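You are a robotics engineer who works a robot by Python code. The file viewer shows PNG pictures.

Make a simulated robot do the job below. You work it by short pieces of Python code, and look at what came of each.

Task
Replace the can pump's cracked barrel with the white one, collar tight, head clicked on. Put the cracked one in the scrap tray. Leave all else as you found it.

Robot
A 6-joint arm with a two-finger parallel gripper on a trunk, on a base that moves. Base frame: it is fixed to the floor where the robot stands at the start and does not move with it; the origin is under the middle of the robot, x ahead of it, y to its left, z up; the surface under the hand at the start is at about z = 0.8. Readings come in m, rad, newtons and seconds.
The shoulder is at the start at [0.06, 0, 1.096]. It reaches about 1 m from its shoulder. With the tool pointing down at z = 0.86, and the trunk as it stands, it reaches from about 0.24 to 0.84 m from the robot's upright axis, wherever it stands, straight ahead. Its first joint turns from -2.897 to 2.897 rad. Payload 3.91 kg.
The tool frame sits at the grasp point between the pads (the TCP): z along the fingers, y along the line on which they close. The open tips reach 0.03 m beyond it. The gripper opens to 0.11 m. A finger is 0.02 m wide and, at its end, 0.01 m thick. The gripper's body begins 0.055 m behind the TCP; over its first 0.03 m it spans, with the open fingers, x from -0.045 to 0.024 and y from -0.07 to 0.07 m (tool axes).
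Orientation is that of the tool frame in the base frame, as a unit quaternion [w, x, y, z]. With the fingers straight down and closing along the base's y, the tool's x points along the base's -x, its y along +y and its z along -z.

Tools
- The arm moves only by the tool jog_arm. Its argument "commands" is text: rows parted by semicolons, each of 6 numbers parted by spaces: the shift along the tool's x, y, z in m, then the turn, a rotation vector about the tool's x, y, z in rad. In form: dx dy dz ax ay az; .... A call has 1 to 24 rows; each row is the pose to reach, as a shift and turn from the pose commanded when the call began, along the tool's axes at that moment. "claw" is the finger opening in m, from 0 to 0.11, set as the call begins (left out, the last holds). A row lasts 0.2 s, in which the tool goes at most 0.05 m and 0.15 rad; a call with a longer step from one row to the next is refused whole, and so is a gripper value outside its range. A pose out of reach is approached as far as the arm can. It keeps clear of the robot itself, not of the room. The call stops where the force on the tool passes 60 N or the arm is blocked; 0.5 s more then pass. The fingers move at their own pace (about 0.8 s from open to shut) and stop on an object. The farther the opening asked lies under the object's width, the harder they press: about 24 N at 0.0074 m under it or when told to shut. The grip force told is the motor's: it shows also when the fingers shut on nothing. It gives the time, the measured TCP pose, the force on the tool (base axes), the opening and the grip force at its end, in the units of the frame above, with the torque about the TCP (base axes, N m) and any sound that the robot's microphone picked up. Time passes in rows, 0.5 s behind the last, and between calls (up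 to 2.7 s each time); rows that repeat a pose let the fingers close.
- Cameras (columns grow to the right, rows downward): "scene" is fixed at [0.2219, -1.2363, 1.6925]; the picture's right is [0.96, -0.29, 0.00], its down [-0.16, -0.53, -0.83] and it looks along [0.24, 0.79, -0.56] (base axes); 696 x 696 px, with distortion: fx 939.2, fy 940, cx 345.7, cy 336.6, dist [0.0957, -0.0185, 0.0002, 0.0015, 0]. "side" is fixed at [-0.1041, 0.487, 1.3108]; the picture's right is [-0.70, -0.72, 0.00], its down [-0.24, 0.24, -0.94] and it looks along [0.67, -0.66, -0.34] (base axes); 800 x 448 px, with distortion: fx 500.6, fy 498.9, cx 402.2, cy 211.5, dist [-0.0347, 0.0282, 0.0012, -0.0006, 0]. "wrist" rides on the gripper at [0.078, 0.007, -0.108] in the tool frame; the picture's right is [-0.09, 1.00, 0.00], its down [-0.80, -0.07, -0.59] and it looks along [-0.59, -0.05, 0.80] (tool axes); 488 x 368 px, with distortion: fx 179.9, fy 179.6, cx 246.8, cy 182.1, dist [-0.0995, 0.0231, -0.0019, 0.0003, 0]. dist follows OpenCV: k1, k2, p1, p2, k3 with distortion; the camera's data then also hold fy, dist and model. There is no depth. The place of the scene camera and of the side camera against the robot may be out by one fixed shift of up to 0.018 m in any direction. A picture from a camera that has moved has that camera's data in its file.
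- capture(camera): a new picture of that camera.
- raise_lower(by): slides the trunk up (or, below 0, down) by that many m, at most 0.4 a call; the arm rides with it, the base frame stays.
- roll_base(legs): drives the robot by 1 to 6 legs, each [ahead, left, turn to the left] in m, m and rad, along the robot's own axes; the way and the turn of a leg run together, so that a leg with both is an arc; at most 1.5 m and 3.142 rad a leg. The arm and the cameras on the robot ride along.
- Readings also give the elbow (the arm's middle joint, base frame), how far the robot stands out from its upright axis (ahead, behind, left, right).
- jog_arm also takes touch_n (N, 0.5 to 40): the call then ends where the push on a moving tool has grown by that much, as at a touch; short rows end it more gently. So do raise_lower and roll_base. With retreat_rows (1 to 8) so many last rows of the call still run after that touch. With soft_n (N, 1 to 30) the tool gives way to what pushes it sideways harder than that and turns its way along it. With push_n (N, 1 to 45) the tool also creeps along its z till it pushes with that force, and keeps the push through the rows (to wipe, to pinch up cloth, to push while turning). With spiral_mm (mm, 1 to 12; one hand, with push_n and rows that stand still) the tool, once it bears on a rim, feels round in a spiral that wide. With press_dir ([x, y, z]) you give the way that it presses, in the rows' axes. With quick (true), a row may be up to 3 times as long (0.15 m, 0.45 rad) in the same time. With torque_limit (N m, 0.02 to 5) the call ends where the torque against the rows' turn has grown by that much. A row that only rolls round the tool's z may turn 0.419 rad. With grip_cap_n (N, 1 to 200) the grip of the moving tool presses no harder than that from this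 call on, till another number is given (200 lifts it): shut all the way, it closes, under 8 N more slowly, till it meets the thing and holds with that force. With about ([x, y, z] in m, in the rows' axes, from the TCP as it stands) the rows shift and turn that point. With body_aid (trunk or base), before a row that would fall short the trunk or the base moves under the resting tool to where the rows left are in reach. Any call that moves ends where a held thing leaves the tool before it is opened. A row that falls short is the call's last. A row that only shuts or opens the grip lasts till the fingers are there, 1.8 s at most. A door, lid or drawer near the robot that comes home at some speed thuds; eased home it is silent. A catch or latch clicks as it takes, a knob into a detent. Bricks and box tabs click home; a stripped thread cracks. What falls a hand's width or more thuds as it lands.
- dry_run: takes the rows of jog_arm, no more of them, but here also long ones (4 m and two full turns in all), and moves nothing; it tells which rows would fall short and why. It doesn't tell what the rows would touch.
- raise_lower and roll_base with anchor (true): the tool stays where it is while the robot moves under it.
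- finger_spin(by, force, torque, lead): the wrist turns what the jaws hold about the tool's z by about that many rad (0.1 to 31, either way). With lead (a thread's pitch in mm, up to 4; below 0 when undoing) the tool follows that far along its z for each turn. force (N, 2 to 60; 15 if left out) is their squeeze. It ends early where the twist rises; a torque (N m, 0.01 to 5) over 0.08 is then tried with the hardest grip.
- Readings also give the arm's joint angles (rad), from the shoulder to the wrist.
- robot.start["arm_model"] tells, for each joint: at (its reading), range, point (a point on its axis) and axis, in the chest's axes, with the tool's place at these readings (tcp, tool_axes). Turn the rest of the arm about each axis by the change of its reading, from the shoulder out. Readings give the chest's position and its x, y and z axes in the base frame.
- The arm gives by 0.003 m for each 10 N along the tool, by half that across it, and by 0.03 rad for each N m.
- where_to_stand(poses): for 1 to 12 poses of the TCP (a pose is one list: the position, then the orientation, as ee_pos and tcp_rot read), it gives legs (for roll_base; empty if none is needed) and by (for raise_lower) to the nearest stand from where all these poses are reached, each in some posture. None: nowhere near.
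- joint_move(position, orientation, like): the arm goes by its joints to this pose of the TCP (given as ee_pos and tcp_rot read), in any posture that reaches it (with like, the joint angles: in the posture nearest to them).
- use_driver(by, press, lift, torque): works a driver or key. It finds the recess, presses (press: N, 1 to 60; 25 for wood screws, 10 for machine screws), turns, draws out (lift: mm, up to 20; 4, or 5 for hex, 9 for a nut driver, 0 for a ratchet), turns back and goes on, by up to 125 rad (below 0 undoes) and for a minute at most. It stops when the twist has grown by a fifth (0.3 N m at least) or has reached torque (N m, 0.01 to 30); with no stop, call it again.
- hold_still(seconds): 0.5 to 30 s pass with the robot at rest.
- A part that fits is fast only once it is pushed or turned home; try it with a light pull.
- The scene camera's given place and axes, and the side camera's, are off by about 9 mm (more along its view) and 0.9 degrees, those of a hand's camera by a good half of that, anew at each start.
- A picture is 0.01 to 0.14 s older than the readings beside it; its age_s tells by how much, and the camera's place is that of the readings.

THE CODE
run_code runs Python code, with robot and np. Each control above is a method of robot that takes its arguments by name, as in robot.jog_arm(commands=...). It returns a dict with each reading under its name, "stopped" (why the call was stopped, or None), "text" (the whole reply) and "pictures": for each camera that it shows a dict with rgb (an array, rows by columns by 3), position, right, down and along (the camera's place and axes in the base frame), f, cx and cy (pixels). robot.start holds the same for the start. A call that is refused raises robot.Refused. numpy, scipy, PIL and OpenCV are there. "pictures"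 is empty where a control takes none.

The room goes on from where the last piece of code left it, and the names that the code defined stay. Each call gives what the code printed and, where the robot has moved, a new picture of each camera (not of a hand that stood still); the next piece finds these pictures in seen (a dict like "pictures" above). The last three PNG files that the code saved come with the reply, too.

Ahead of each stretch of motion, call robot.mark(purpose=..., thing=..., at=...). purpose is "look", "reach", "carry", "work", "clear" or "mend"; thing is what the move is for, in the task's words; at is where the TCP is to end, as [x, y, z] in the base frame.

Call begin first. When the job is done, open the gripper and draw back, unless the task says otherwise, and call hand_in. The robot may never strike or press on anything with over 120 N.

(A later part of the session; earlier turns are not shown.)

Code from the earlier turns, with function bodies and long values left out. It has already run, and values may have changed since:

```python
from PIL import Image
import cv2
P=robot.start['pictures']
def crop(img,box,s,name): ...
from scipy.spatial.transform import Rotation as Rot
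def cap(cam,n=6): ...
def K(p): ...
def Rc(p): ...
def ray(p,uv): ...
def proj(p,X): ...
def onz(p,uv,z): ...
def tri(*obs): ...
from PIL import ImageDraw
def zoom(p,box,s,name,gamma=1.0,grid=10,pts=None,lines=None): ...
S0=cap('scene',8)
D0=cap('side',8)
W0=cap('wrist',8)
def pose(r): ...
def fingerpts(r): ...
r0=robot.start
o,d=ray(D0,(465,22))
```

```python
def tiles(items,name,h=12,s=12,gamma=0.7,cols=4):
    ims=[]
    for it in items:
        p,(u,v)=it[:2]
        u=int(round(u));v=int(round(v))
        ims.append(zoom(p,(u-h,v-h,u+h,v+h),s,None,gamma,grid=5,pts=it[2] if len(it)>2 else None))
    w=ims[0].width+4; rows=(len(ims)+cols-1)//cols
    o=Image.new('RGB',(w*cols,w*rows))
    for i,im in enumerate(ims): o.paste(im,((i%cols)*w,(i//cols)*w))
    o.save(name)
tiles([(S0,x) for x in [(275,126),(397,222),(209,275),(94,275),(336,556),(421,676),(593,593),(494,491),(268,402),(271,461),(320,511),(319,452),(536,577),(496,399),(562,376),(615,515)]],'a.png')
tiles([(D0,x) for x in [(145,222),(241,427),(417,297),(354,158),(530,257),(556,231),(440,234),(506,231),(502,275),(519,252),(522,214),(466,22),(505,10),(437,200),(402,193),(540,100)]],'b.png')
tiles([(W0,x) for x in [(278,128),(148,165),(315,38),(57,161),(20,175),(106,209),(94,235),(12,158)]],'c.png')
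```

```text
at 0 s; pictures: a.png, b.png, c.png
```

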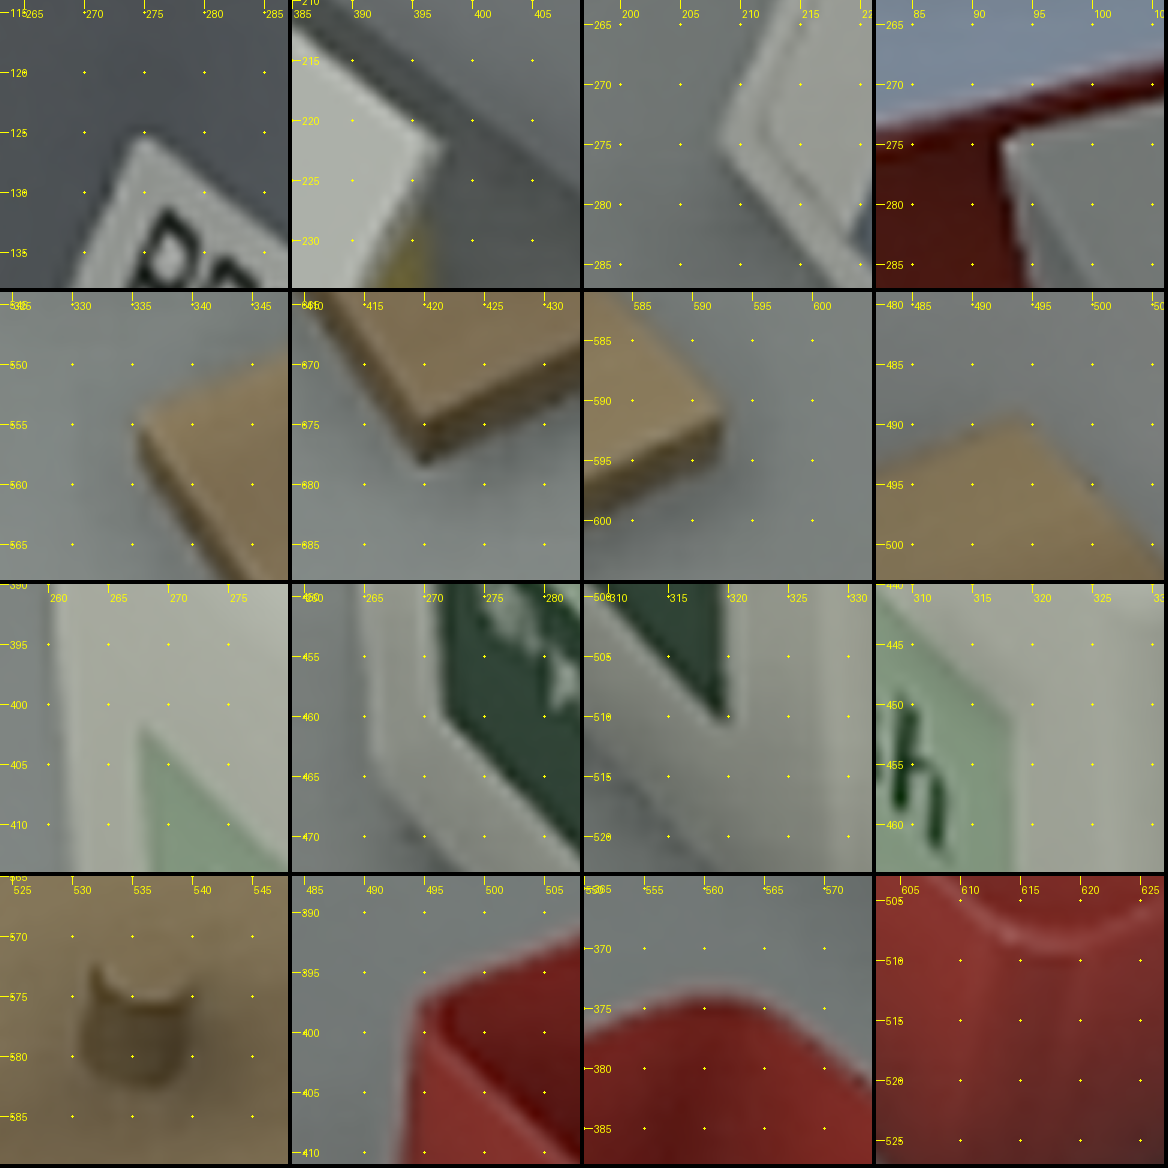

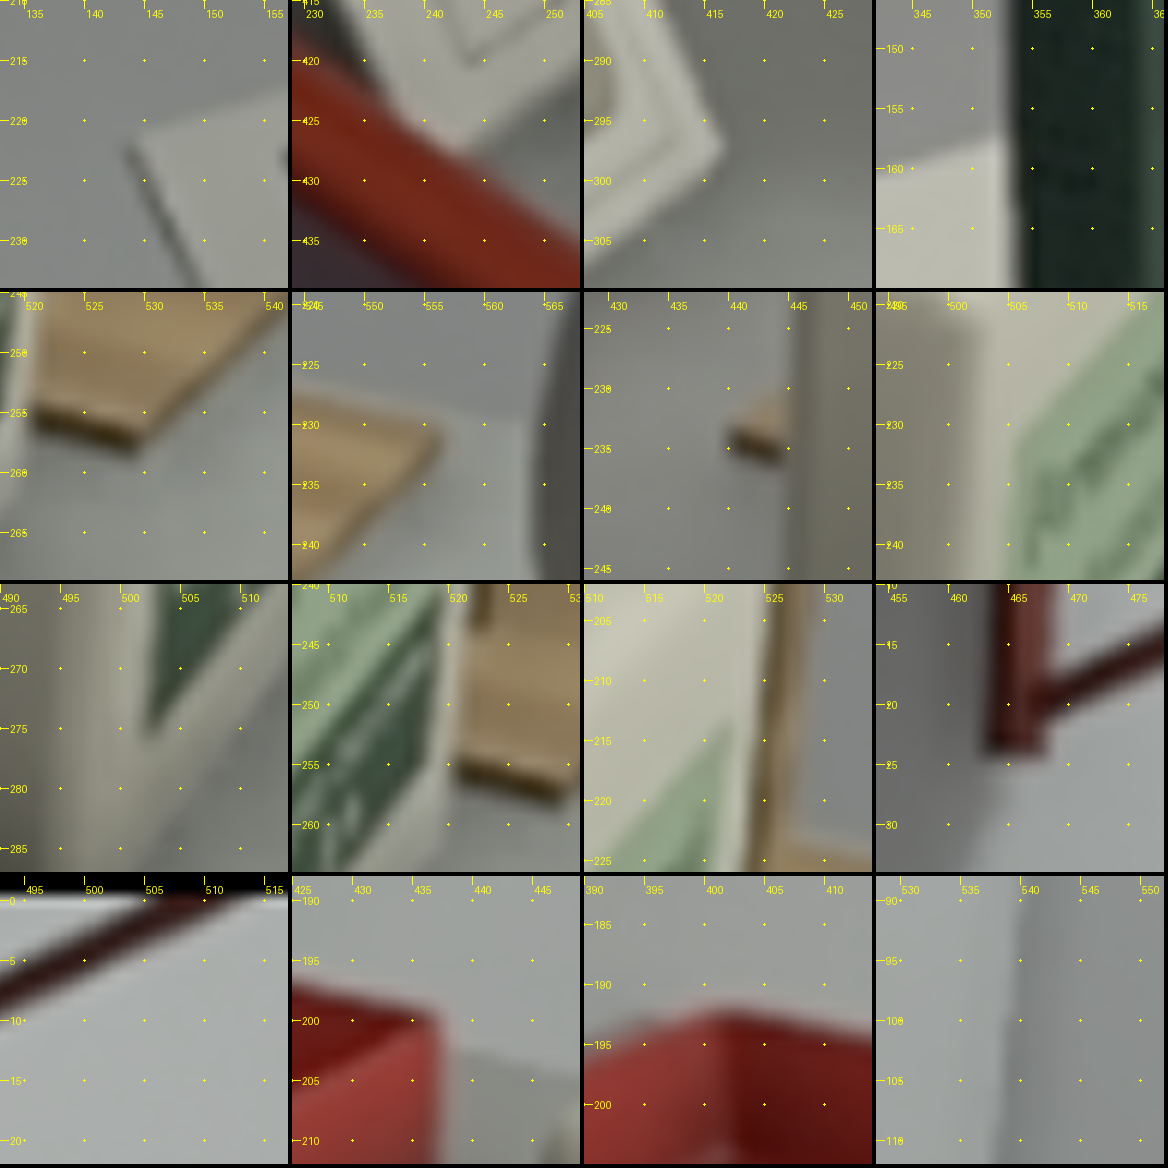

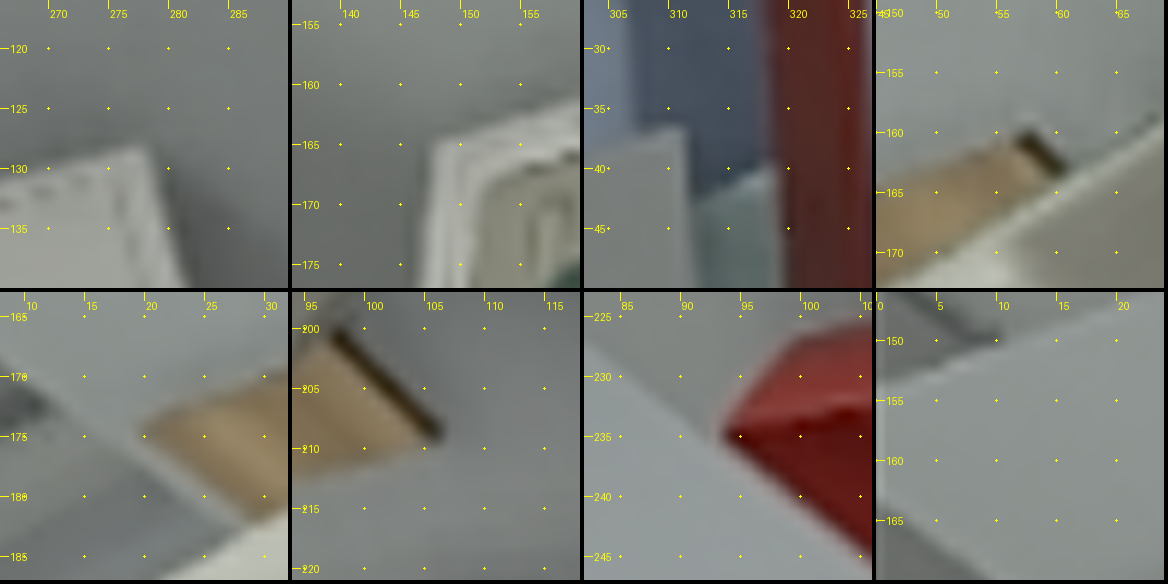

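```python
from scipy.optimize import least_squares
for p,n in((S0,'scene'),(D0,'side'),(W0,'wrist')): p['name']=n
def cap(cam,n=6):
    ims=[]
    for i in range(n):
        r=robot.capture(camera=cam); p=r['pictures'][cam]; ims.append(p['rgb'].astype(float))
    p=dict(p); p['rgb']=np.mean(ims,0); p['name']=cam; return p
CAL={k:np.zeros(6) for k in('scene','side','wrist')}
def C(p,c=None):
    c=CAL[p['name']] if c is None else c
    R=Rc(p); U,_,V=np.linalg.svd(R); R=U@V
    q=dict(p); q['position']=p['position']+R.T@c[:3]
    R2=Rot.from_rotvec(c[3:]).as_matrix()@R
    q['right'],q['down'],q['along']=R2; return q
OBS={ 'cTL':[(S0,(274.7,125)),(D0,(144.3,221.5))],
 'cBL':[(S0,(208,275)),(D0,(241.3,428.3)),(W0,(278.2,128))],
 'cBR':[(D0,(417,297.3)),(W0,(147.7,164.9))],
 'tab':[(S0,(92.5,274.5)),(W0,(311.2,36.3))],
 'b1':[(S0,(335.3,554.3)),(D0,(529.5,256.4)),(W0,(56.3,160.6))],
 'b2':[(S0,(420.1,674.8)),(D0,(556.8,230.2)),(W0,(19,174.5))],
 'b4':[(S0,(493.8,488.8)),(D0,(439.8,233)),(W0,(105.6,209.7))],
 'l1':[(S0,(267.5,401.3)),(D0,(505.8,231.3))],
 'l2':[(S0,(271.7,460.3)),(D0,(502.1,276.3))],
 'l3':[(S0,(319.9,511.3)),(D0,(518,255))],
 'l4':[(S0,(318.3,451.2)),(D0,(522.3,213))],
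 'head':[(S0,(315.8,305.7)),(D0,(485.5,154.2)),(W0,(21.5,226))],
 'col':[(S0,(317.3,345.3)),(D0,(483.9,183.3)),(W0,(47.5,206.5))],
 'white':[(S0,(412.7,462.5)),(D0,(531.3,162.2))],
 'spout':[(S0,(278,330.5)),(D0,(512.3,165))]}
fp=fingerpts(r0)
KN=[(S0,fp[2:4].mean(0),(137.6,135.1),.7),(S0,fp[5],(122.2,108.2),1.),
    (D0,fp[1],(364,181.5),1.),(D0,fp[3],(370.7,179.8),1.),(D0,fp[5],(274.7,204.8),1.),(D0,fp[6],(255.5,202),1.),(D0,fp[7],(265.7,207),1.),
    (W0,fp[0],(190.5,175),1.5),(W0,fp[1],(184.7,156.5),1.),(W0,fp[4],(307.3,165.5),1.5),(W0,fp[5],(309,145.2),1.)]
def BA(extra=None,verbose=True):
    names=list(OBS); cams=list(CAL)
    X0=[tri(*[(C(o[0]),o[1]) for o in OBS[n]])[0] for n in names]
    def f(x,rep=False):
        c={k:x[6*i:6*i+6] for i,k in enumerate(cams)}; X=dict(zip(names,x[18:].reshape(-1,3))); res=[]
        for k in cams:
            s=np.array([.009,.009,.012,.013,.013,.013])*(0.45 if k=='wrist' else 1); res+=list(c[k]/s)
        cache={}
        def cc(p):
            if id(p) not in cache: cache[id(p)]=C(p,c[p['name']])
            return cache[id(p)]
        for n in names:
            for o in OBS[n]:
                e=proj(cc(o[0]),X[n])[0]-o[1]; res+=list(e/(o[2] if len(o)>2 else 0.4))
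                if rep and np.abs(e).max()>0.7: print(n,o[0]['name'],e)
        for p,Xk,uv,s in KN:
            e=proj(cc(p),Xk)[0]-uv; res+=list(e/s)
            if rep and np.abs(e).max()>0.7: print('kn',p['name'],uv,e)
        res+=list((X['head']-X['col'])[:2]/.0005)
        res+=[(X['b1'][2]-X['b2'][2])/.0003,(X['b1'][2]-X['b4'][2])/.0003,(X['b1'][2]-.006-X['tab'][2])/.002,(X['cBL'][2]-X['cBR'][2])/.001]
        res+=list((X['l1']-X['l2'])[:2]/.0005)+list((X['l4']-X['l3'])[:2]/.0005)
        if extra: res+=extra(X)
        return np.array(res) if not rep else (c,X)
    s=least_squares(f,np.r_[np.concatenate([CAL[k] for k in cams]),np.ravel(X0)],x_scale=0.01,loss='soft_l1')
    c,X=f(s.x,True); CAL.update(c)
    sd=np.sqrt(np.diag(np.linalg.inv(s.jac.T@s.jac)))
    if verbose:
        for i,k in enumerate(cams): print(k,c[k],sd[6*i:6*i+6])
        for i,n in enumerate(names): print(n,X[n],sd[18+3*i:21+3*i])
    return X
X=BA()
```

```text
kn wrist (190.5, 175) [ 0.3591 -0.7817]
scene [ 0.0038  0.0069  0.0131  0.0044  0.0053 -0.01  ] [0.0061 0.0045 0.0106 0.0028 0.0037 0.0034]
side [-0.0015  0.007   0.0065  0.0097  0.0031  0.007 ] [0.0026 0.0018 0.0033 0.0031 0.0045 0.0029]
wrist [ 0.001  -0.0012 -0.0047  0.0035  0.0078  0.0003] [0.0008 0.0009 0.0012 0.0033 0.0037 0.0033]
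cTL [0.5618 0.3094 1.0642] [0.0022 0.0016 0.0013]
cBL [0.414  0.2798 0.8058] [0.0016 0.0013 0.0027]
cBR [ 0.4936 -0.1305  0.8059] [0.0028 0.0032 0.0029]
tab [0.2125 0.3534 0.802 ] [0.0015 0.0019 0.003 ]
b1 [ 0.4434 -0.4476  0.8078] [0.0031 0.0048 0.003 ]
b2 [ 0.482  -0.6375  0.8078] [0.0039 0.0061 0.0031]
b4 [ 0.6769 -0.4003  0.8079] [0.0041 0.0048 0.0031]
l1 [ 0.4034 -0.2813  0.9308] [0.0023 0.0037 0.0021]
l2 [ 0.4034 -0.2815  0.8312] [0.0024 0.0037 0.0027]
l3 [ 0.4399 -0.3931  0.8302] [0.0028 0.0044 0.0028]
l4 [ 0.44   -0.3932  0.9295] [0.0028 0.0044 0.0022]
head [ 0.4699 -0.2902  1.0695] [0.0024 0.0037 0.0014]
col [ 0.47   -0.2902  1.0105] [0.0024 0.0037 0.0017]
white [ 0.51   -0.5255  1.0048] [0.0034 0.0053 0.0022]
spout [ 0.4178 -0.3073  1.0549] [0.0023 0.0038 0.0016]
at 0 s; pictures: none, as the robot has not moved
```

```python
S=C(S0);D=C(D0);W=C(W0)
def zat(p,uv,xy):
    o,d=ray(p,uv); t=((np.array(xy)[:2]-o[:2])@d[:2])/(d[:2]@d[:2]); return o+t*d
def wid(p,a,b,xy): return np.linalg.norm(zat(p,a,xy)-zat(p,b,xy))
ax=X['col'][:2]; wx=X['white'][:2]
print('head d',wid(S,(301.5,307),(330.2,307),ax),'hub',wid(S,(309,323),(324,323),ax),'stem',wid(S,(313,338),(321,338),ax),'collar',wid(S,(296.4,346),(338.5,346),ax))
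print('collar bottom',zat(S,(318,368.5),ax),'hub bottom',zat(S,(316.5,325.8),ax),'disc bottom',zat(S,(316,313),ax),'neck base',zat(S,(318,374.5),ax))
print('white d',wid(S,(398.5,462.7),(427,462.7),wx),'bore',wid(S,(401.6,462.7),(423.8,462.7),wx),'flange',wid(S,(395,471.5),(429.6,471.5),wx),'tube',wid(S,(405.3,550),(413.3,550),wx),'body',wid(S,(397,513),(424.4,513),wx))
print('flange top',zat(S,(412.3,471.3),wx),'body bottom',zat(S,(410.6,516),wx),'tube end',zat(S,(408.2,584),wx))
zb=X['b1'][2]
cup=onz(S,(454.8,564.5),zb);print('cup',cup,zat(S,(456,548.5),cup),wid(S,(447.3,548.5),(464.7,548.5),cup),wid(S,(442.3,548.5),(469.5,548.5),cup))
peg=onz(S,(535,579.7),zb);print('peg',peg,zat(S,(536.3,572),peg),wid(S,(530.4,579),(539.8,579),peg))
print('b3',onz(S,(592.8,591),zb))
for uv in[(475,528.5),(481.5,526),(457,510),(382,560.5),(373,550),(392,581),(384.5,572)]: print(uv,onz(S,uv,zb))
print('tray', tri((S,(617,508.5)),(D,(437,200))), tri((S,(690,473)),(D,(401,192))))
for uv in [(495,398),(560,374),(617,508.5),(690,473)]: print(onz(S,uv,0.84))
w1=onz(S,(690,440),.802);w2=onz(S,(480,279),.802);print('wall',w1,w2,onz(S,(381,204),.802))
t=(w2-w1)/np.linalg.norm(w2-w1); nw=np.array([t[1],-t[0],0]); print(nw,nw@w1)
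o,d=ray(D,(465,24)); b0=o+d*((nw@w1-nw@o)/(nw@d)); print('bracket',b0)
for uv in[(468,20),(509,0)]:
    o,d=ray(D,uv); b=o+d*((t@b0-t@o)/(t@d)); print(b,nw@w1-nw@b)
for z in (1.35,1.4,1.45,1.5): 
    a=onz(S,(463,0),z);b=onz(S,(695,92),z); print(z,a,b,nw@w1-nw@a,nw@w1-nw@b, zat(S,(695,72),b))
zoom(S0,(420,0,696,130),4,'a.png',1.0,grid=20)
```

```text
head d 0.03501889014794547 hub 0.018517993109064622 stem 0.009984201764524142 collar 0.05280728437472182
collar bottom [ 0.47   -0.2902  0.9749] hub bottom [ 0.47   -0.2902  1.0401] disc bottom [ 0.4699 -0.2901  1.0589] neck base [ 0.4697 -0.2901  0.9654]
white d 0.030311287396019394 bore 0.023614948928712177 flange 0.037043473745444866 tube 0.009120235682489503 body 0.030312469668103022
flange top [ 0.51   -0.5254  0.9925] body bottom [ 0.5098 -0.5254  0.9264] tube end [ 0.5097 -0.5253  0.8168]
cup [ 0.5769 -0.5065  0.8078] [ 0.577  -0.5065  0.8352] 0.02074263867323185 0.03241724343180129
peg [ 0.6583 -0.5559  0.8078] [ 0.6586 -0.5561  0.821 ] 0.011116156031569546
b3 [ 0.7146 -0.5904  0.8078]
(475, 528.5) [ 0.6242 -0.4591  0.8078]
(481.5, 526) [ 0.6337 -0.4575  0.8078]
(457, 510) [ 0.6152 -0.4222  0.8078]
(382, 560.5) [ 0.4949 -0.4743  0.8078]
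(373, 550) [ 0.4898 -0.4549  0.8078]
(392, 581) [ 0.4959 -0.508   0.8078]
(384.5, 572) [ 0.4919 -0.4923  0.8078]
tray (array([ 0.7884, -0.51  ,  0.8431]), [0.0002, 0.0002]) (array([ 0.9072, -0.4828,  0.8451]), [0.0007, 0.0007])
[ 0.7409 -0.2586  0.84  ]
[ 0.8569 -0.2343  0.84  ]
[ 0.7903 -0.5075  0.84  ]
[ 0.9123 -0.4775  0.84  ]
wall [ 0.9829 -0.3845  0.802 ] [0.8855 0.1171 0.802 ] [0.8137 0.4657 0.802 ]
[0.9817 0.1906 0.    ] 0.8916295133195705
bracket [ 1.0978 -0.9761  1.3148]
[ 1.0868 -0.9782  1.3281] 0.011195580507051384
[ 0.9402 -1.0067  1.3907] 0.16052539868330928
1.35 [ 0.7366 -0.0701  1.35  ] [ 0.8153 -0.4613  1.35  ] 0.18193355723596283 0.17920004718798832 [ 0.8122 -0.459   1.3692]
1.4 [ 0.6593 -0.2462  1.4   ] [ 0.7261 -0.5781  1.4   ] 0.2913317518723103 0.2890130584463013 [ 0.7235 -0.5761  1.4163]
1.45 [ 0.5821 -0.4223  1.45  ] [ 0.6369 -0.6948  1.45  ] 0.400729946508658 0.3988260697046148 [ 0.6348 -0.6932  1.4634]
1.5 [ 0.5048 -0.5984  1.5   ] [ 0.5477 -0.8116  1.5   ] 0.5101281411450058 0.5086390809629284 [ 0.5461 -0.8103  1.5105]
at 0 s; pictures: a.png
```

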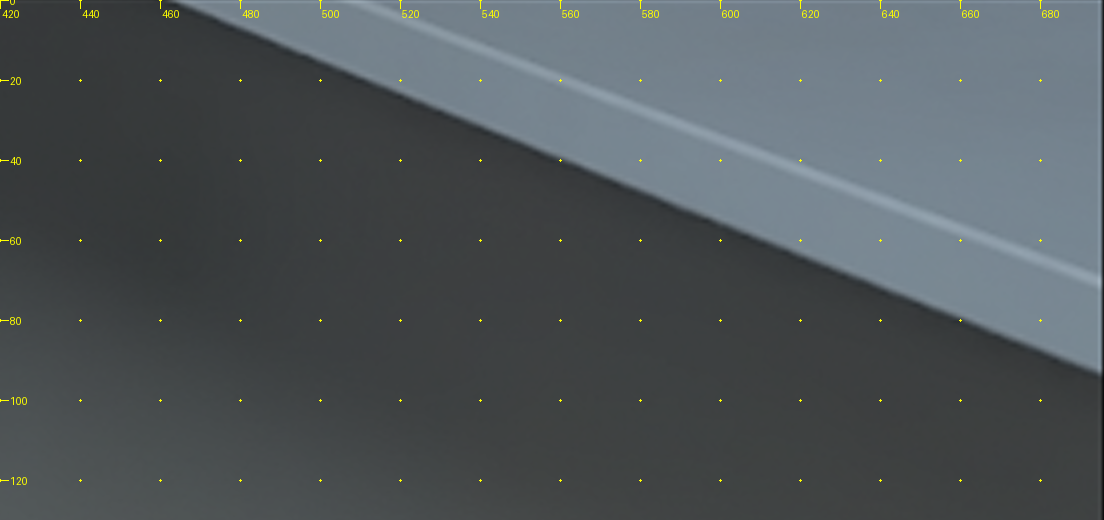

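```python
def rect(p,u0,u1,v0,v1,s,name=None):
    o=X['cTL'];a=X['cBR']-X['cBL'];b=X['cBL']-X['cTL']
    nu=int((u1-u0)*np.linalg.norm(a)*s);nv=int((v1-v0)*np.linalg.norm(b)*s)
    U,V=np.meshgrid(np.linspace(u0,u1,nu),np.linspace(v0,v1,nv))
    uv=proj(p,o+U.reshape(-1,1)*a+V.reshape(-1,1)*b).reshape(nv,nu,2).astype(np.float32)
    im=cv2.remap(p['rgb'].astype(np.float32),uv[...,0],uv[...,1],cv2.INTER_LANCZOS4)
    return np.clip(im*1.6,0,255).astype(np.uint8)
Image.fromarray(np.vstack([rect(S,.24,1,.08,.58,3500),rect(D,.24,1,.08,.58,3500)])).save('a.png')
Image.fromarray(np.vstack([rect(S,0,1,.53,1,3000),rect(D,0,1,.53,1,3000)])).save('b.png')
zoom(S0,(435,535,555,595),11,'c.png',0.7)
```

```text
at 0 s; pictures: a.png, b.png, c.png
```

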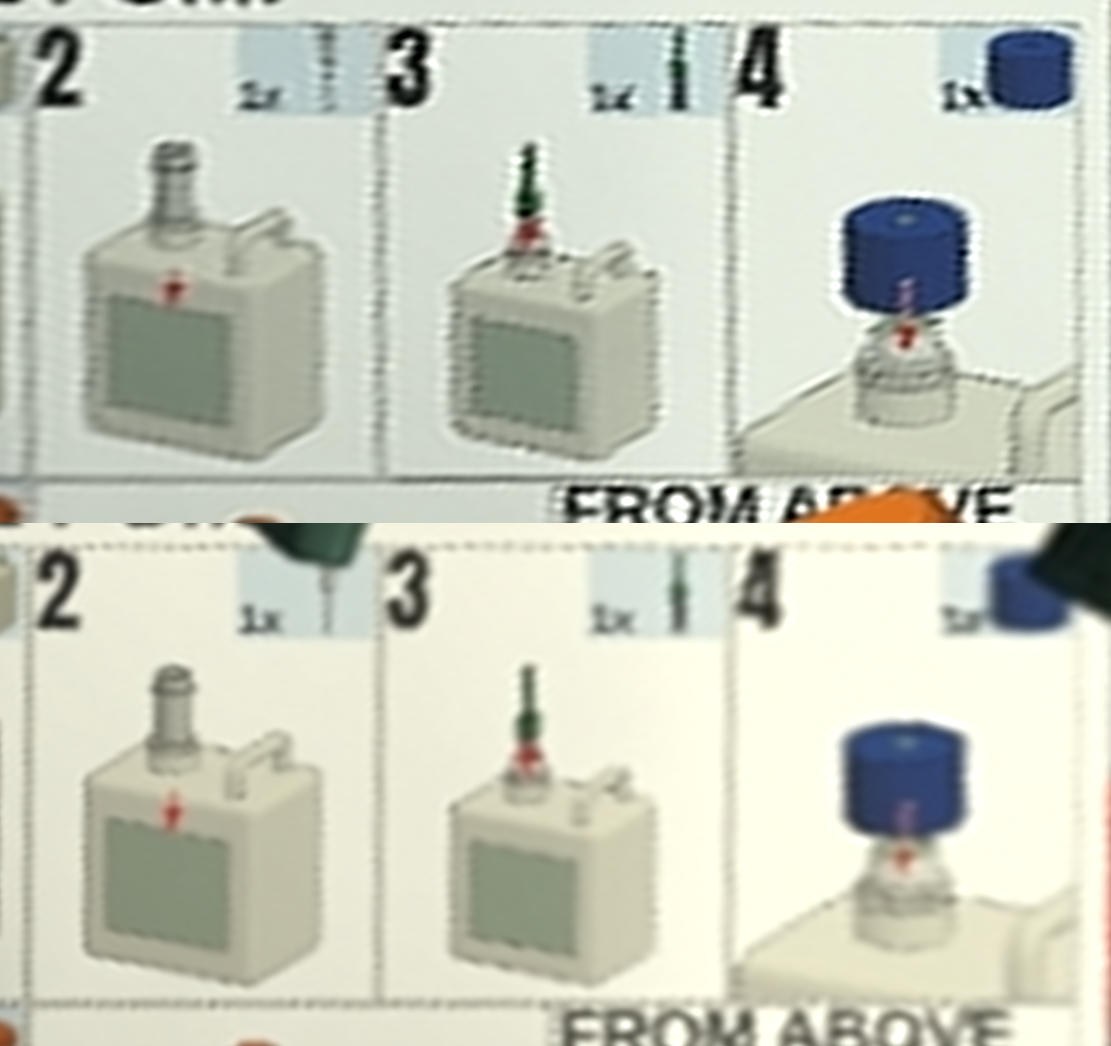

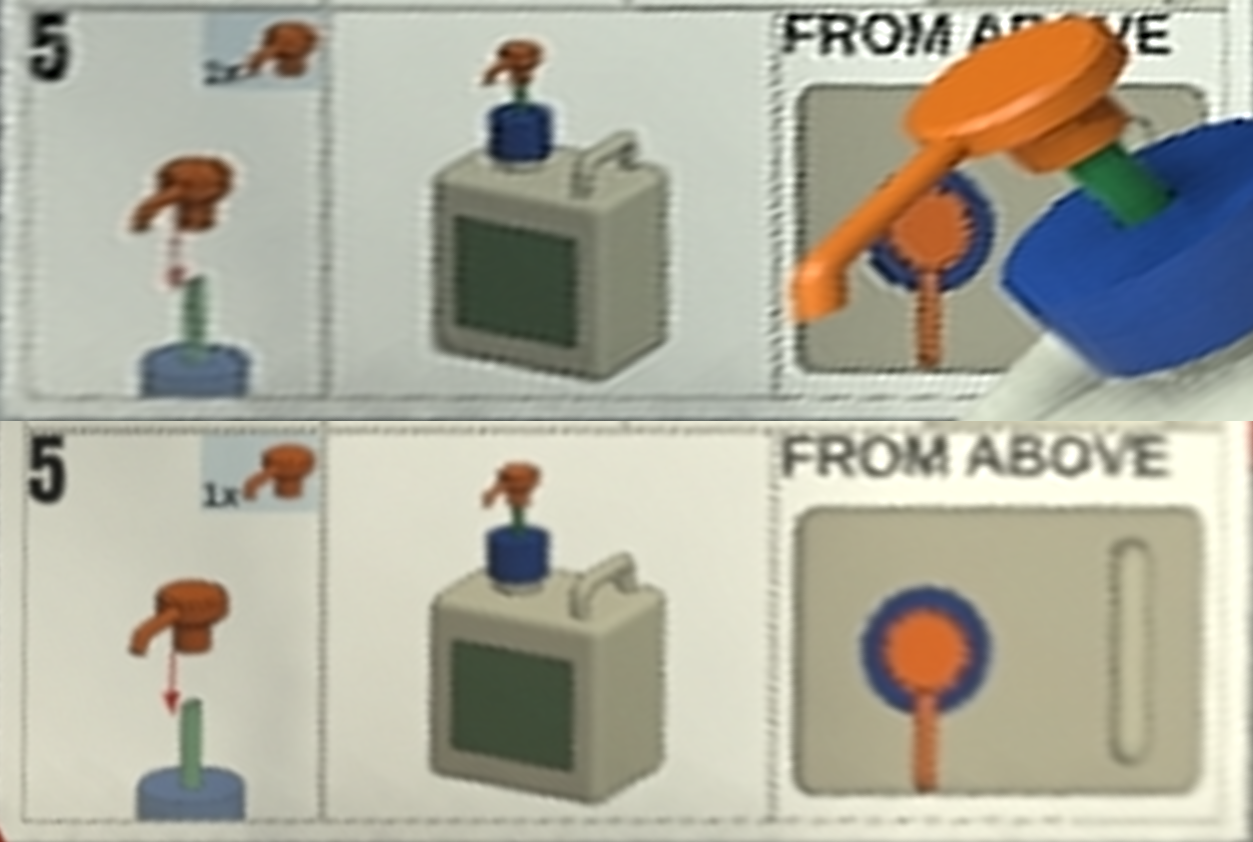

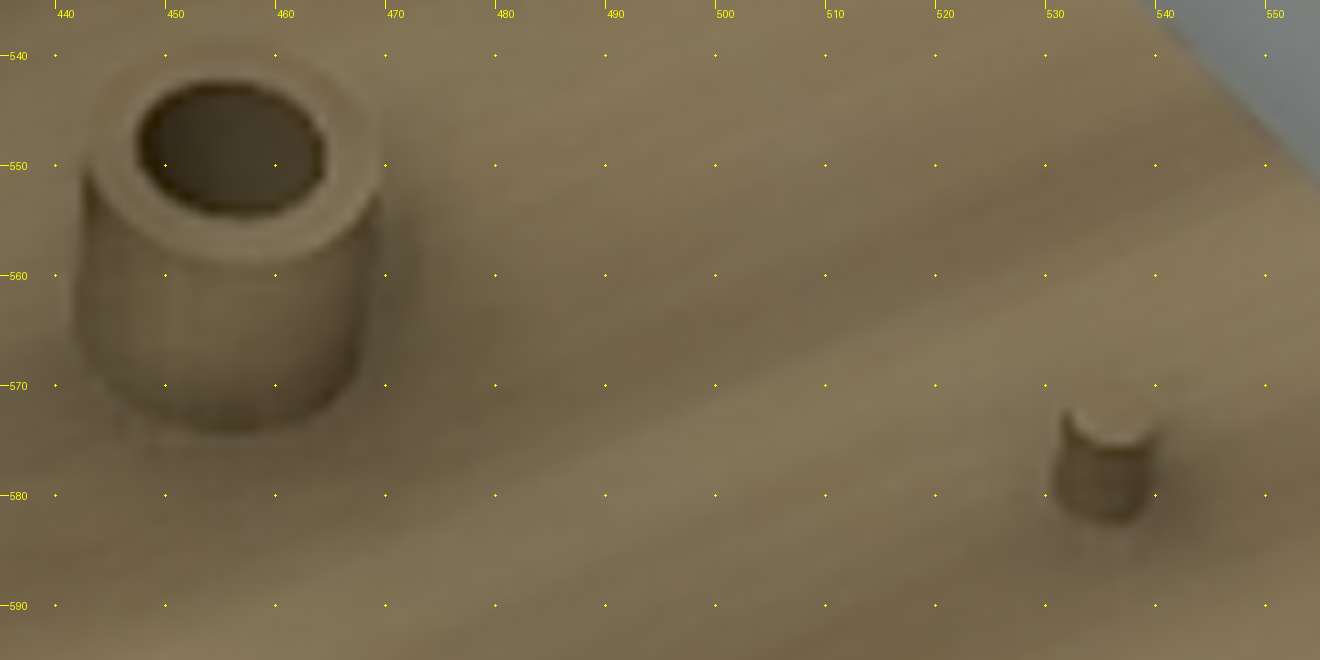

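```python
AM=robot.start['arm_model']
def fk(q,chest):
    T=np.eye(4); pts=[]
    for i in range(7):
        a=np.array(AM['axis'][i]);pt=np.array(AM['point'][i])
        pts.append((T@np.r_[pt,1])[:3])
        if np.linalg.norm(a)<.5: continue
        R=Rot.from_rotvec(a/np.linalg.norm(a)*(q[i]-AM['at'][i])).as_matrix()
        M=np.eye(4);M[:3,:3]=R;M[:3,3]=pt-R@pt;T=T@M
    cp,cR=chest
    return cp+cR@(T@np.r_[AM['tcp'],1])[:3],cR@T[:3,:3]@np.array(AM['tool_axes']).T,[cp+cR@p for p in pts]
def ik(p,R,q0,chest):
    idx=[0,1,3,4,5,6]
    def f(x):
        q=np.zeros(7);q[idx]=x;a,B,_=fk(q,chest); return np.r_[a-p,.3*Rot.from_matrix(B@R.T).as_rotvec()]
    rg=np.array(AM['range'])[idx]
    s=least_squares(f,np.clip(np.array(q0)[idx],rg[:,0]+1e-4,rg[:,1]-1e-4),bounds=(rg[:,0],rg[:,1])); q=np.zeros(7);q[idx]=s.x
    return q,np.linalg.norm(s.fun)
def Rt(az,tilt=0):
    # az: azimuth (deg) of tool x; tilt>0: hand leans to the camera's side (camera underneath)
    a=np.radians(az); x=np.array([np.cos(a),np.sin(a),0]); z=np.array([0,0,-1.]); y=np.cross(z,x)
    return np.c_[x,y,z]@Rot.from_rotvec([0,-np.radians(tilt),0]).as_matrix()
def quat(R): q=Rot.from_matrix(R).as_quat(); return [q[3],q[0],q[1],q[2]]
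print(Rt(101,45))
for uv in[(261,610),(280,655),(325,678)]: print('pedestal',onz(S,uv,0.0))
for uv in[(82,415),(65,292)]: print('chest',onz(S,uv,0.8),onz(S,uv,0.9))
print('edge',onz(S,(406,693),.802))
for bx,by,h in[(0.04,-0.17,0),(0.055,-0.23,0)]:
    ch=(np.array([bx,by,1.0956]),Rot.from_rotvec([0,0,h]).as_matrix()); q=np.array(AM['at']); print(bx,by)
    for n,p,R in[('head',[.47,-.29,1.085],Rt(198)),('peg',[.658,-.556,.85],Rt(198)),('col',[.47,-.29,1.01],Rt(198)),('cup',[.577,-.506,.93],Rt(180)),
      ('old',[.466,-.27,1.02],Rt(101,45)),('oldup',[.466,-.27,1.22],Rt(101,45)),('mid',[.65,-.37,1.15],Rt(101,0)),('tray',[.843,-.47,.84],Rt(101,-45)),
      ('white',[.51,-.525,1.025],Rt(180)),('whiteup',[.51,-.525,1.23],Rt(180)),('canup',[.47,-.29,1.23],Rt(180)),('old2',[.45,-.29,1.02],Rt(165,45)),('old2up',[.45,-.29,1.22],Rt(165,45))]:
        q,e=ik(np.array(p),R,q,ch); print(n,q.round(2),round(e,4),fk(q,ch)[2][3].round(2))
zoom(W0,(0,0,488,240),3,'a.png',0.8,grid=50)
```

```text
[[-0.1349  0.9816  0.1349]
 [ 0.6941  0.1908 -0.6941]
 [-0.7071  0.     -0.7071]]
pedestal [0.4398 0.1723 0.    ]
pedestal [ 0.4525  0.0454 -0.    ]
pedestal [ 0.528  -0.0367  0.    ]
chest [ 0.1647 -0.0615  0.8   ] [ 0.1719 -0.1944  0.9   ]
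chest [0.1608 0.3085 0.8   ] [0.1684 0.1335 0.9   ]
edge [ 0.4614 -0.6498  0.802 ]
0.04 -0.17
head [ 0.14  0.35  0.    1.76 -0.    1.03 -0.46] 0.0 [ 0.2  -0.18  1.52]
peg [ 0.51  1.24  0.    0.86 -0.    1.04 -0.82] 0.0 [ 0.44 -0.36  1.28]
col [ 0.14  0.49  0.    1.84 -0.    0.81 -0.46] 0.0 [ 0.25 -0.19  1.5 ]
cup [ 0.5   0.94  0.    1.26 -0.    0.94 -0.5 ] 0.0 [ 0.38 -0.32  1.39]
old [-0.03  0.5   0.    1.86  2.1  -0.94 -1.02] 0.0 [ 0.26 -0.17  1.5 ]
oldup [ 0.01  0.12  0.    1.64  2.34 -1.3  -1.57] 0.0 [ 0.1  -0.17  1.53]
mid [ 0.36  0.68  0.    1.02  2.86 -1.43 -2.08] 0.0829 [ 0.32 -0.25  1.46]
tray [ 0.46  1.61  0.    0.03  2.86 -1.9  -2.46] 0.282 [ 0.49 -0.36  1.13]
white [ 0.59  0.69  0.    1.6   2.51 -0.65 -3.  ] 0.1778 [ 0.3  -0.3   1.46]
whiteup [ 0.51  0.44  0.    1.32  2.74 -1.22 -3.  ] 0.2315 [ 0.22 -0.24  1.51]
canup [ 0.17  0.18  0.    1.54  2.86 -1.38 -3.  ] 0.1317 [ 0.13 -0.18  1.53]
old2 [ 0.54  0.34  0.    2.18  2.2   0.24 -2.42] 0.0 [ 0.18 -0.22  1.52]
old2up [ 0.34 -0.13  0.    1.98  2.86 -0.48 -2.95] 0.0652 [ 0.   -0.14  1.52]
0.055 -0.23
head [-0.02  0.29  0.    1.84 -0.    1.02 -0.3 ] 0.0 [ 0.19 -0.23  1.52]
peg [ 0.44  1.16  0.    1.06 -0.    0.92 -0.75] 0.0 [ 0.45 -0.39  1.31]
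col [-0.02  0.44  0.    1.93 -0.    0.78 -0.3 ] 0.0 [ 0.25 -0.23  1.51]
cup [ 0.42  0.87  0.    1.42 -0.    0.85 -0.42] 0.0 [ 0.39 -0.35  1.41]
old [-0.2   0.5   0.    1.88  2.18 -1.04 -0.93] 0.0 [ 0.28 -0.2   1.5 ]
oldup [-0.17  0.12  0.    1.64  2.34 -1.42 -1.45] 0.0 [ 0.12 -0.23  1.53]
mid [ 0.27  0.61  0.    1.14  2.86 -1.38 -1.98] 0.0823 [ 0.31 -0.29  1.48]
tray [ 0.4   1.61  0.    0.03  2.86 -1.94 -2.42] 0.2799 [ 0.51 -0.4   1.13]
white [ 0.52  0.63  0.    1.69  2.57 -0.67 -3.  ] 0.1583 [ 0.3  -0.34  1.47]
whiteup [ 0.43  0.36  0.    1.39  2.78 -1.27 -3.  ] 0.2093 [ 0.21 -0.27  1.52]
canup [ 0.07  0.13  0.    1.58  2.86 -1.41 -3.  ] 0.1064 [ 0.12 -0.23  1.53]
old2 [ 0.43  0.32  0.    2.35  2.78  0.33 -2.91] 0.0 [ 0.2  -0.27  1.52]
old2up [ 0.21 -0.21  0.    2.02  2.86 -0.55 -2.87] 0.0394 [-0.02 -0.2   1.51]
at 0 s; pictures: a.png
```

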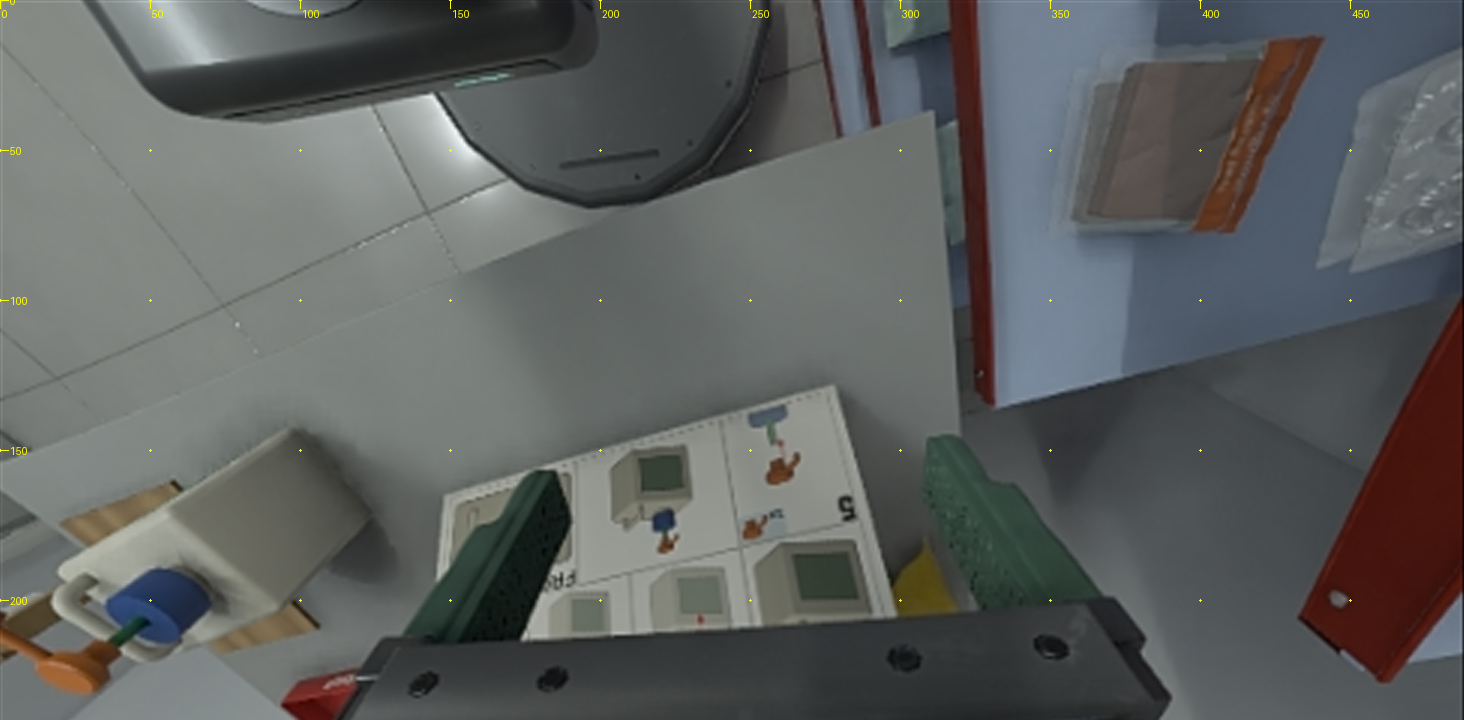

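```python
def interp(p0,R0,p1,R1,n):
    rv=Rot.from_matrix(R0.T@R1).as_rotvec()
    return [(np.array(p0)+(np.array(p1)-p0)*k/n,R0@Rot.from_rotvec(rv*k/n).as_matrix()) for k in range(1,n+1)]
L=[('head',[.47,-.29,1.085],Rt(198)),('peg',[.658,-.556,.85],Rt(198)),('col',[.47,-.29,1.01],Rt(198)),('cup',[.577,-.506,.93],Rt(180)),
      ('old',[.466,-.27,1.02],Rt(101,45)),('oldup',[.466,-.27,1.22],Rt(101,45)),('mid',[.65,-.37,1.15],Rt(101,0)),('tray',[.843,-.47,.84],Rt(101,-45)),
      ('white',[.51,-.525,1.025],Rt(180)),('whiteup',[.51,-.525,1.23],Rt(180)),('canup',[.47,-.29,1.23],Rt(180))]
for bx,by,h in[(0.10,-0.37,0)]:
    ch=(np.array([bx,by,1.0956]),Rot.from_rotvec([0,0,h]).as_matrix()); q=np.array(AM['at']); p0,R0,_=fk(q,ch)
    for n,p,R in L:
        for a,B in interp(p0,R0,p,R,8): q,e=ik(a,B,q,ch)
        p0,R0=np.array(p),R
        print(n,q.round(2),round(e,4),fk(q,ch)[2][3].round(2))
print(robot.where_to_stand(poses=[list(p)+quat(R) for n,p,R in L])['text'])
```

```text
head [-0.46  0.2   0.    1.94 -0.    1.    0.15] 0.0 [ 0.19 -0.35  1.53]
peg [ 0.23  1.01  0.    1.44 -0.    0.68 -0.55] 0.0 [ 0.49 -0.45  1.37]
col [-0.46  0.37  0.    2.03 -0.    0.74  0.15] 0.0 [ 0.26 -0.32  1.51]
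cup [ 0.16  0.73  0.    1.74 -0.    0.67 -0.16] 0.0 [ 0.41 -0.41  1.45]
old [-0.86  0.58  0.    2.04 -0.65  1.17  2.7 ] 0.0 [ 0.29 -0.22  1.48]
oldup [-0.86  0.22  0.    1.78 -0.59  1.68  2.34] 0.0 [ 0.19 -0.34  1.53]
mid [-0.13  0.48  0.    1.37 -0.    1.3   1.51] 0.0 [ 0.31 -0.35  1.5 ]
tray [0.26 1.52 0.   0.33 0.69 1.68 1.06] 0.0 [ 0.57 -0.48  1.17]
white [ 0.24  0.44  0.    1.85 -0.    0.85 -0.24] 0.0 [ 0.3  -0.4   1.51]
whiteup [ 0.24  0.17  0.    1.52 -0.    1.45 -0.24] 0.0 [ 0.18 -0.38  1.53]
canup [-0.46  0.03  0.    1.66 -0.    1.45  0.46] 0.0 [ 0.13 -0.39  1.53]
legs: [[0.15, -0.3, 0.0]]
by: 0.0
at 0 s; pictures: scene, wrist, side
```

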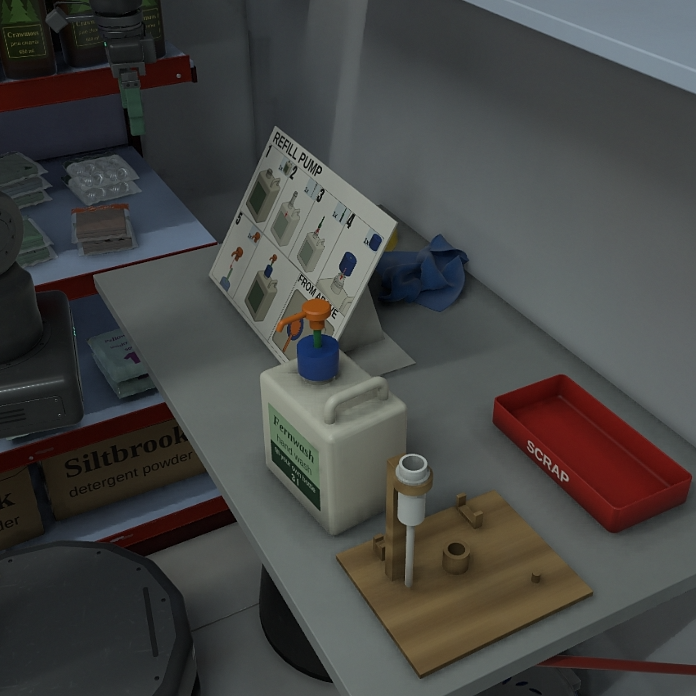

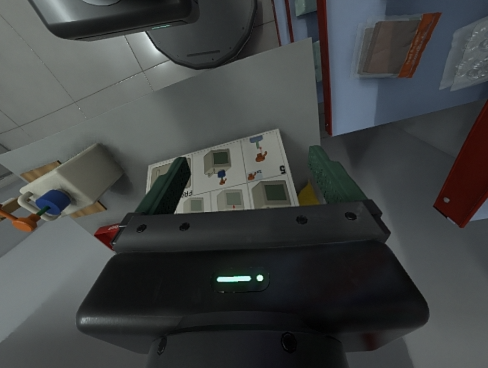

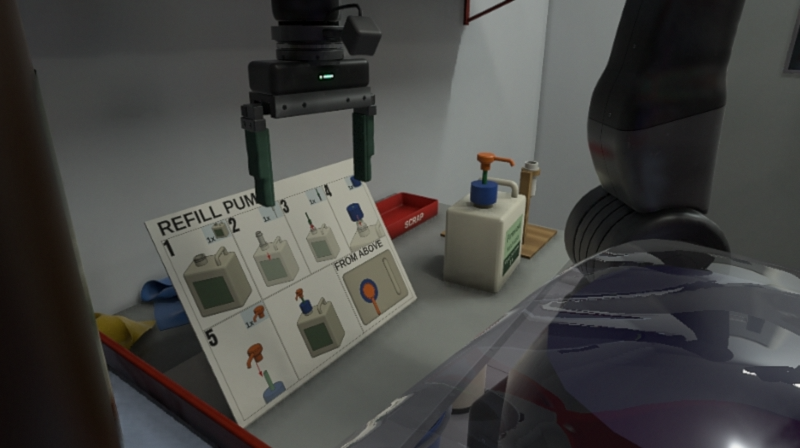

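```python
robot.mark(purpose='reach',thing='pump head',at=[0.47,-0.29,1.084])
r=robot.roll_base(legs=[[0.11,-0.36,0]]); print(r['text'])
V={}
def snap(k):
    V[k]=dict(r=r,S=cap('scene'),D=cap('side'),W=cap('wrist')); return V[k]
v=snap(1)
fp=fingerpts(r)
u=proj(C(v['S']),fp);c=u.mean(0).astype(int);zoom(v['S'],(c[0]-40,c[1]-40,c[0]+40,c[1]+40),10,'a.png',0.6,pts=u)
u=proj(C(v['D']),fp);c=u.mean(0).astype(int);zoom(v['D'],(c[0]-40,c[1]-40,c[0]+40,c[1]+40),10,'b.png',0.6,pts=u)
zoom(v['W'],(60,100,300,260),5,'c.png',0.7,pts=proj(C(v['W']),np.array(list(X.values()))))
```

```text
clock: 2.5
ee_pos: [0.426, -0.1594, 1.1714]
tcp_rot: [0.0, 0.001, 1.0, -0.001]
ft_force: [0.7, -0.7, -0.8]
moment: [0.0, -0.01, 0.0]
opening: 0.1099
gripper_force: 0.1
joint angles: [-0.874, 0.098, 0.0, 1.768, 0.0, 1.276, 0.874]
elbow: [0.163, -0.37, 1.5309]
trunk travel left (down, up): [-0.511, 0.029]
robot x, y, heading: [0.11, -0.3692, -0.003]
stands out: [0.367, 0.28, 0.301, 0.28]
chest position: [0.1074, -0.363, 1.0954]
chest axes: [[1.0, -0.0032, 0.0002], [0.0032, 1.0, -0.0009], [-0.0002, 0.0009, 1.0]]
at 3 s; pictures: scene, wrist, side, a.png, b.png, c.png
```

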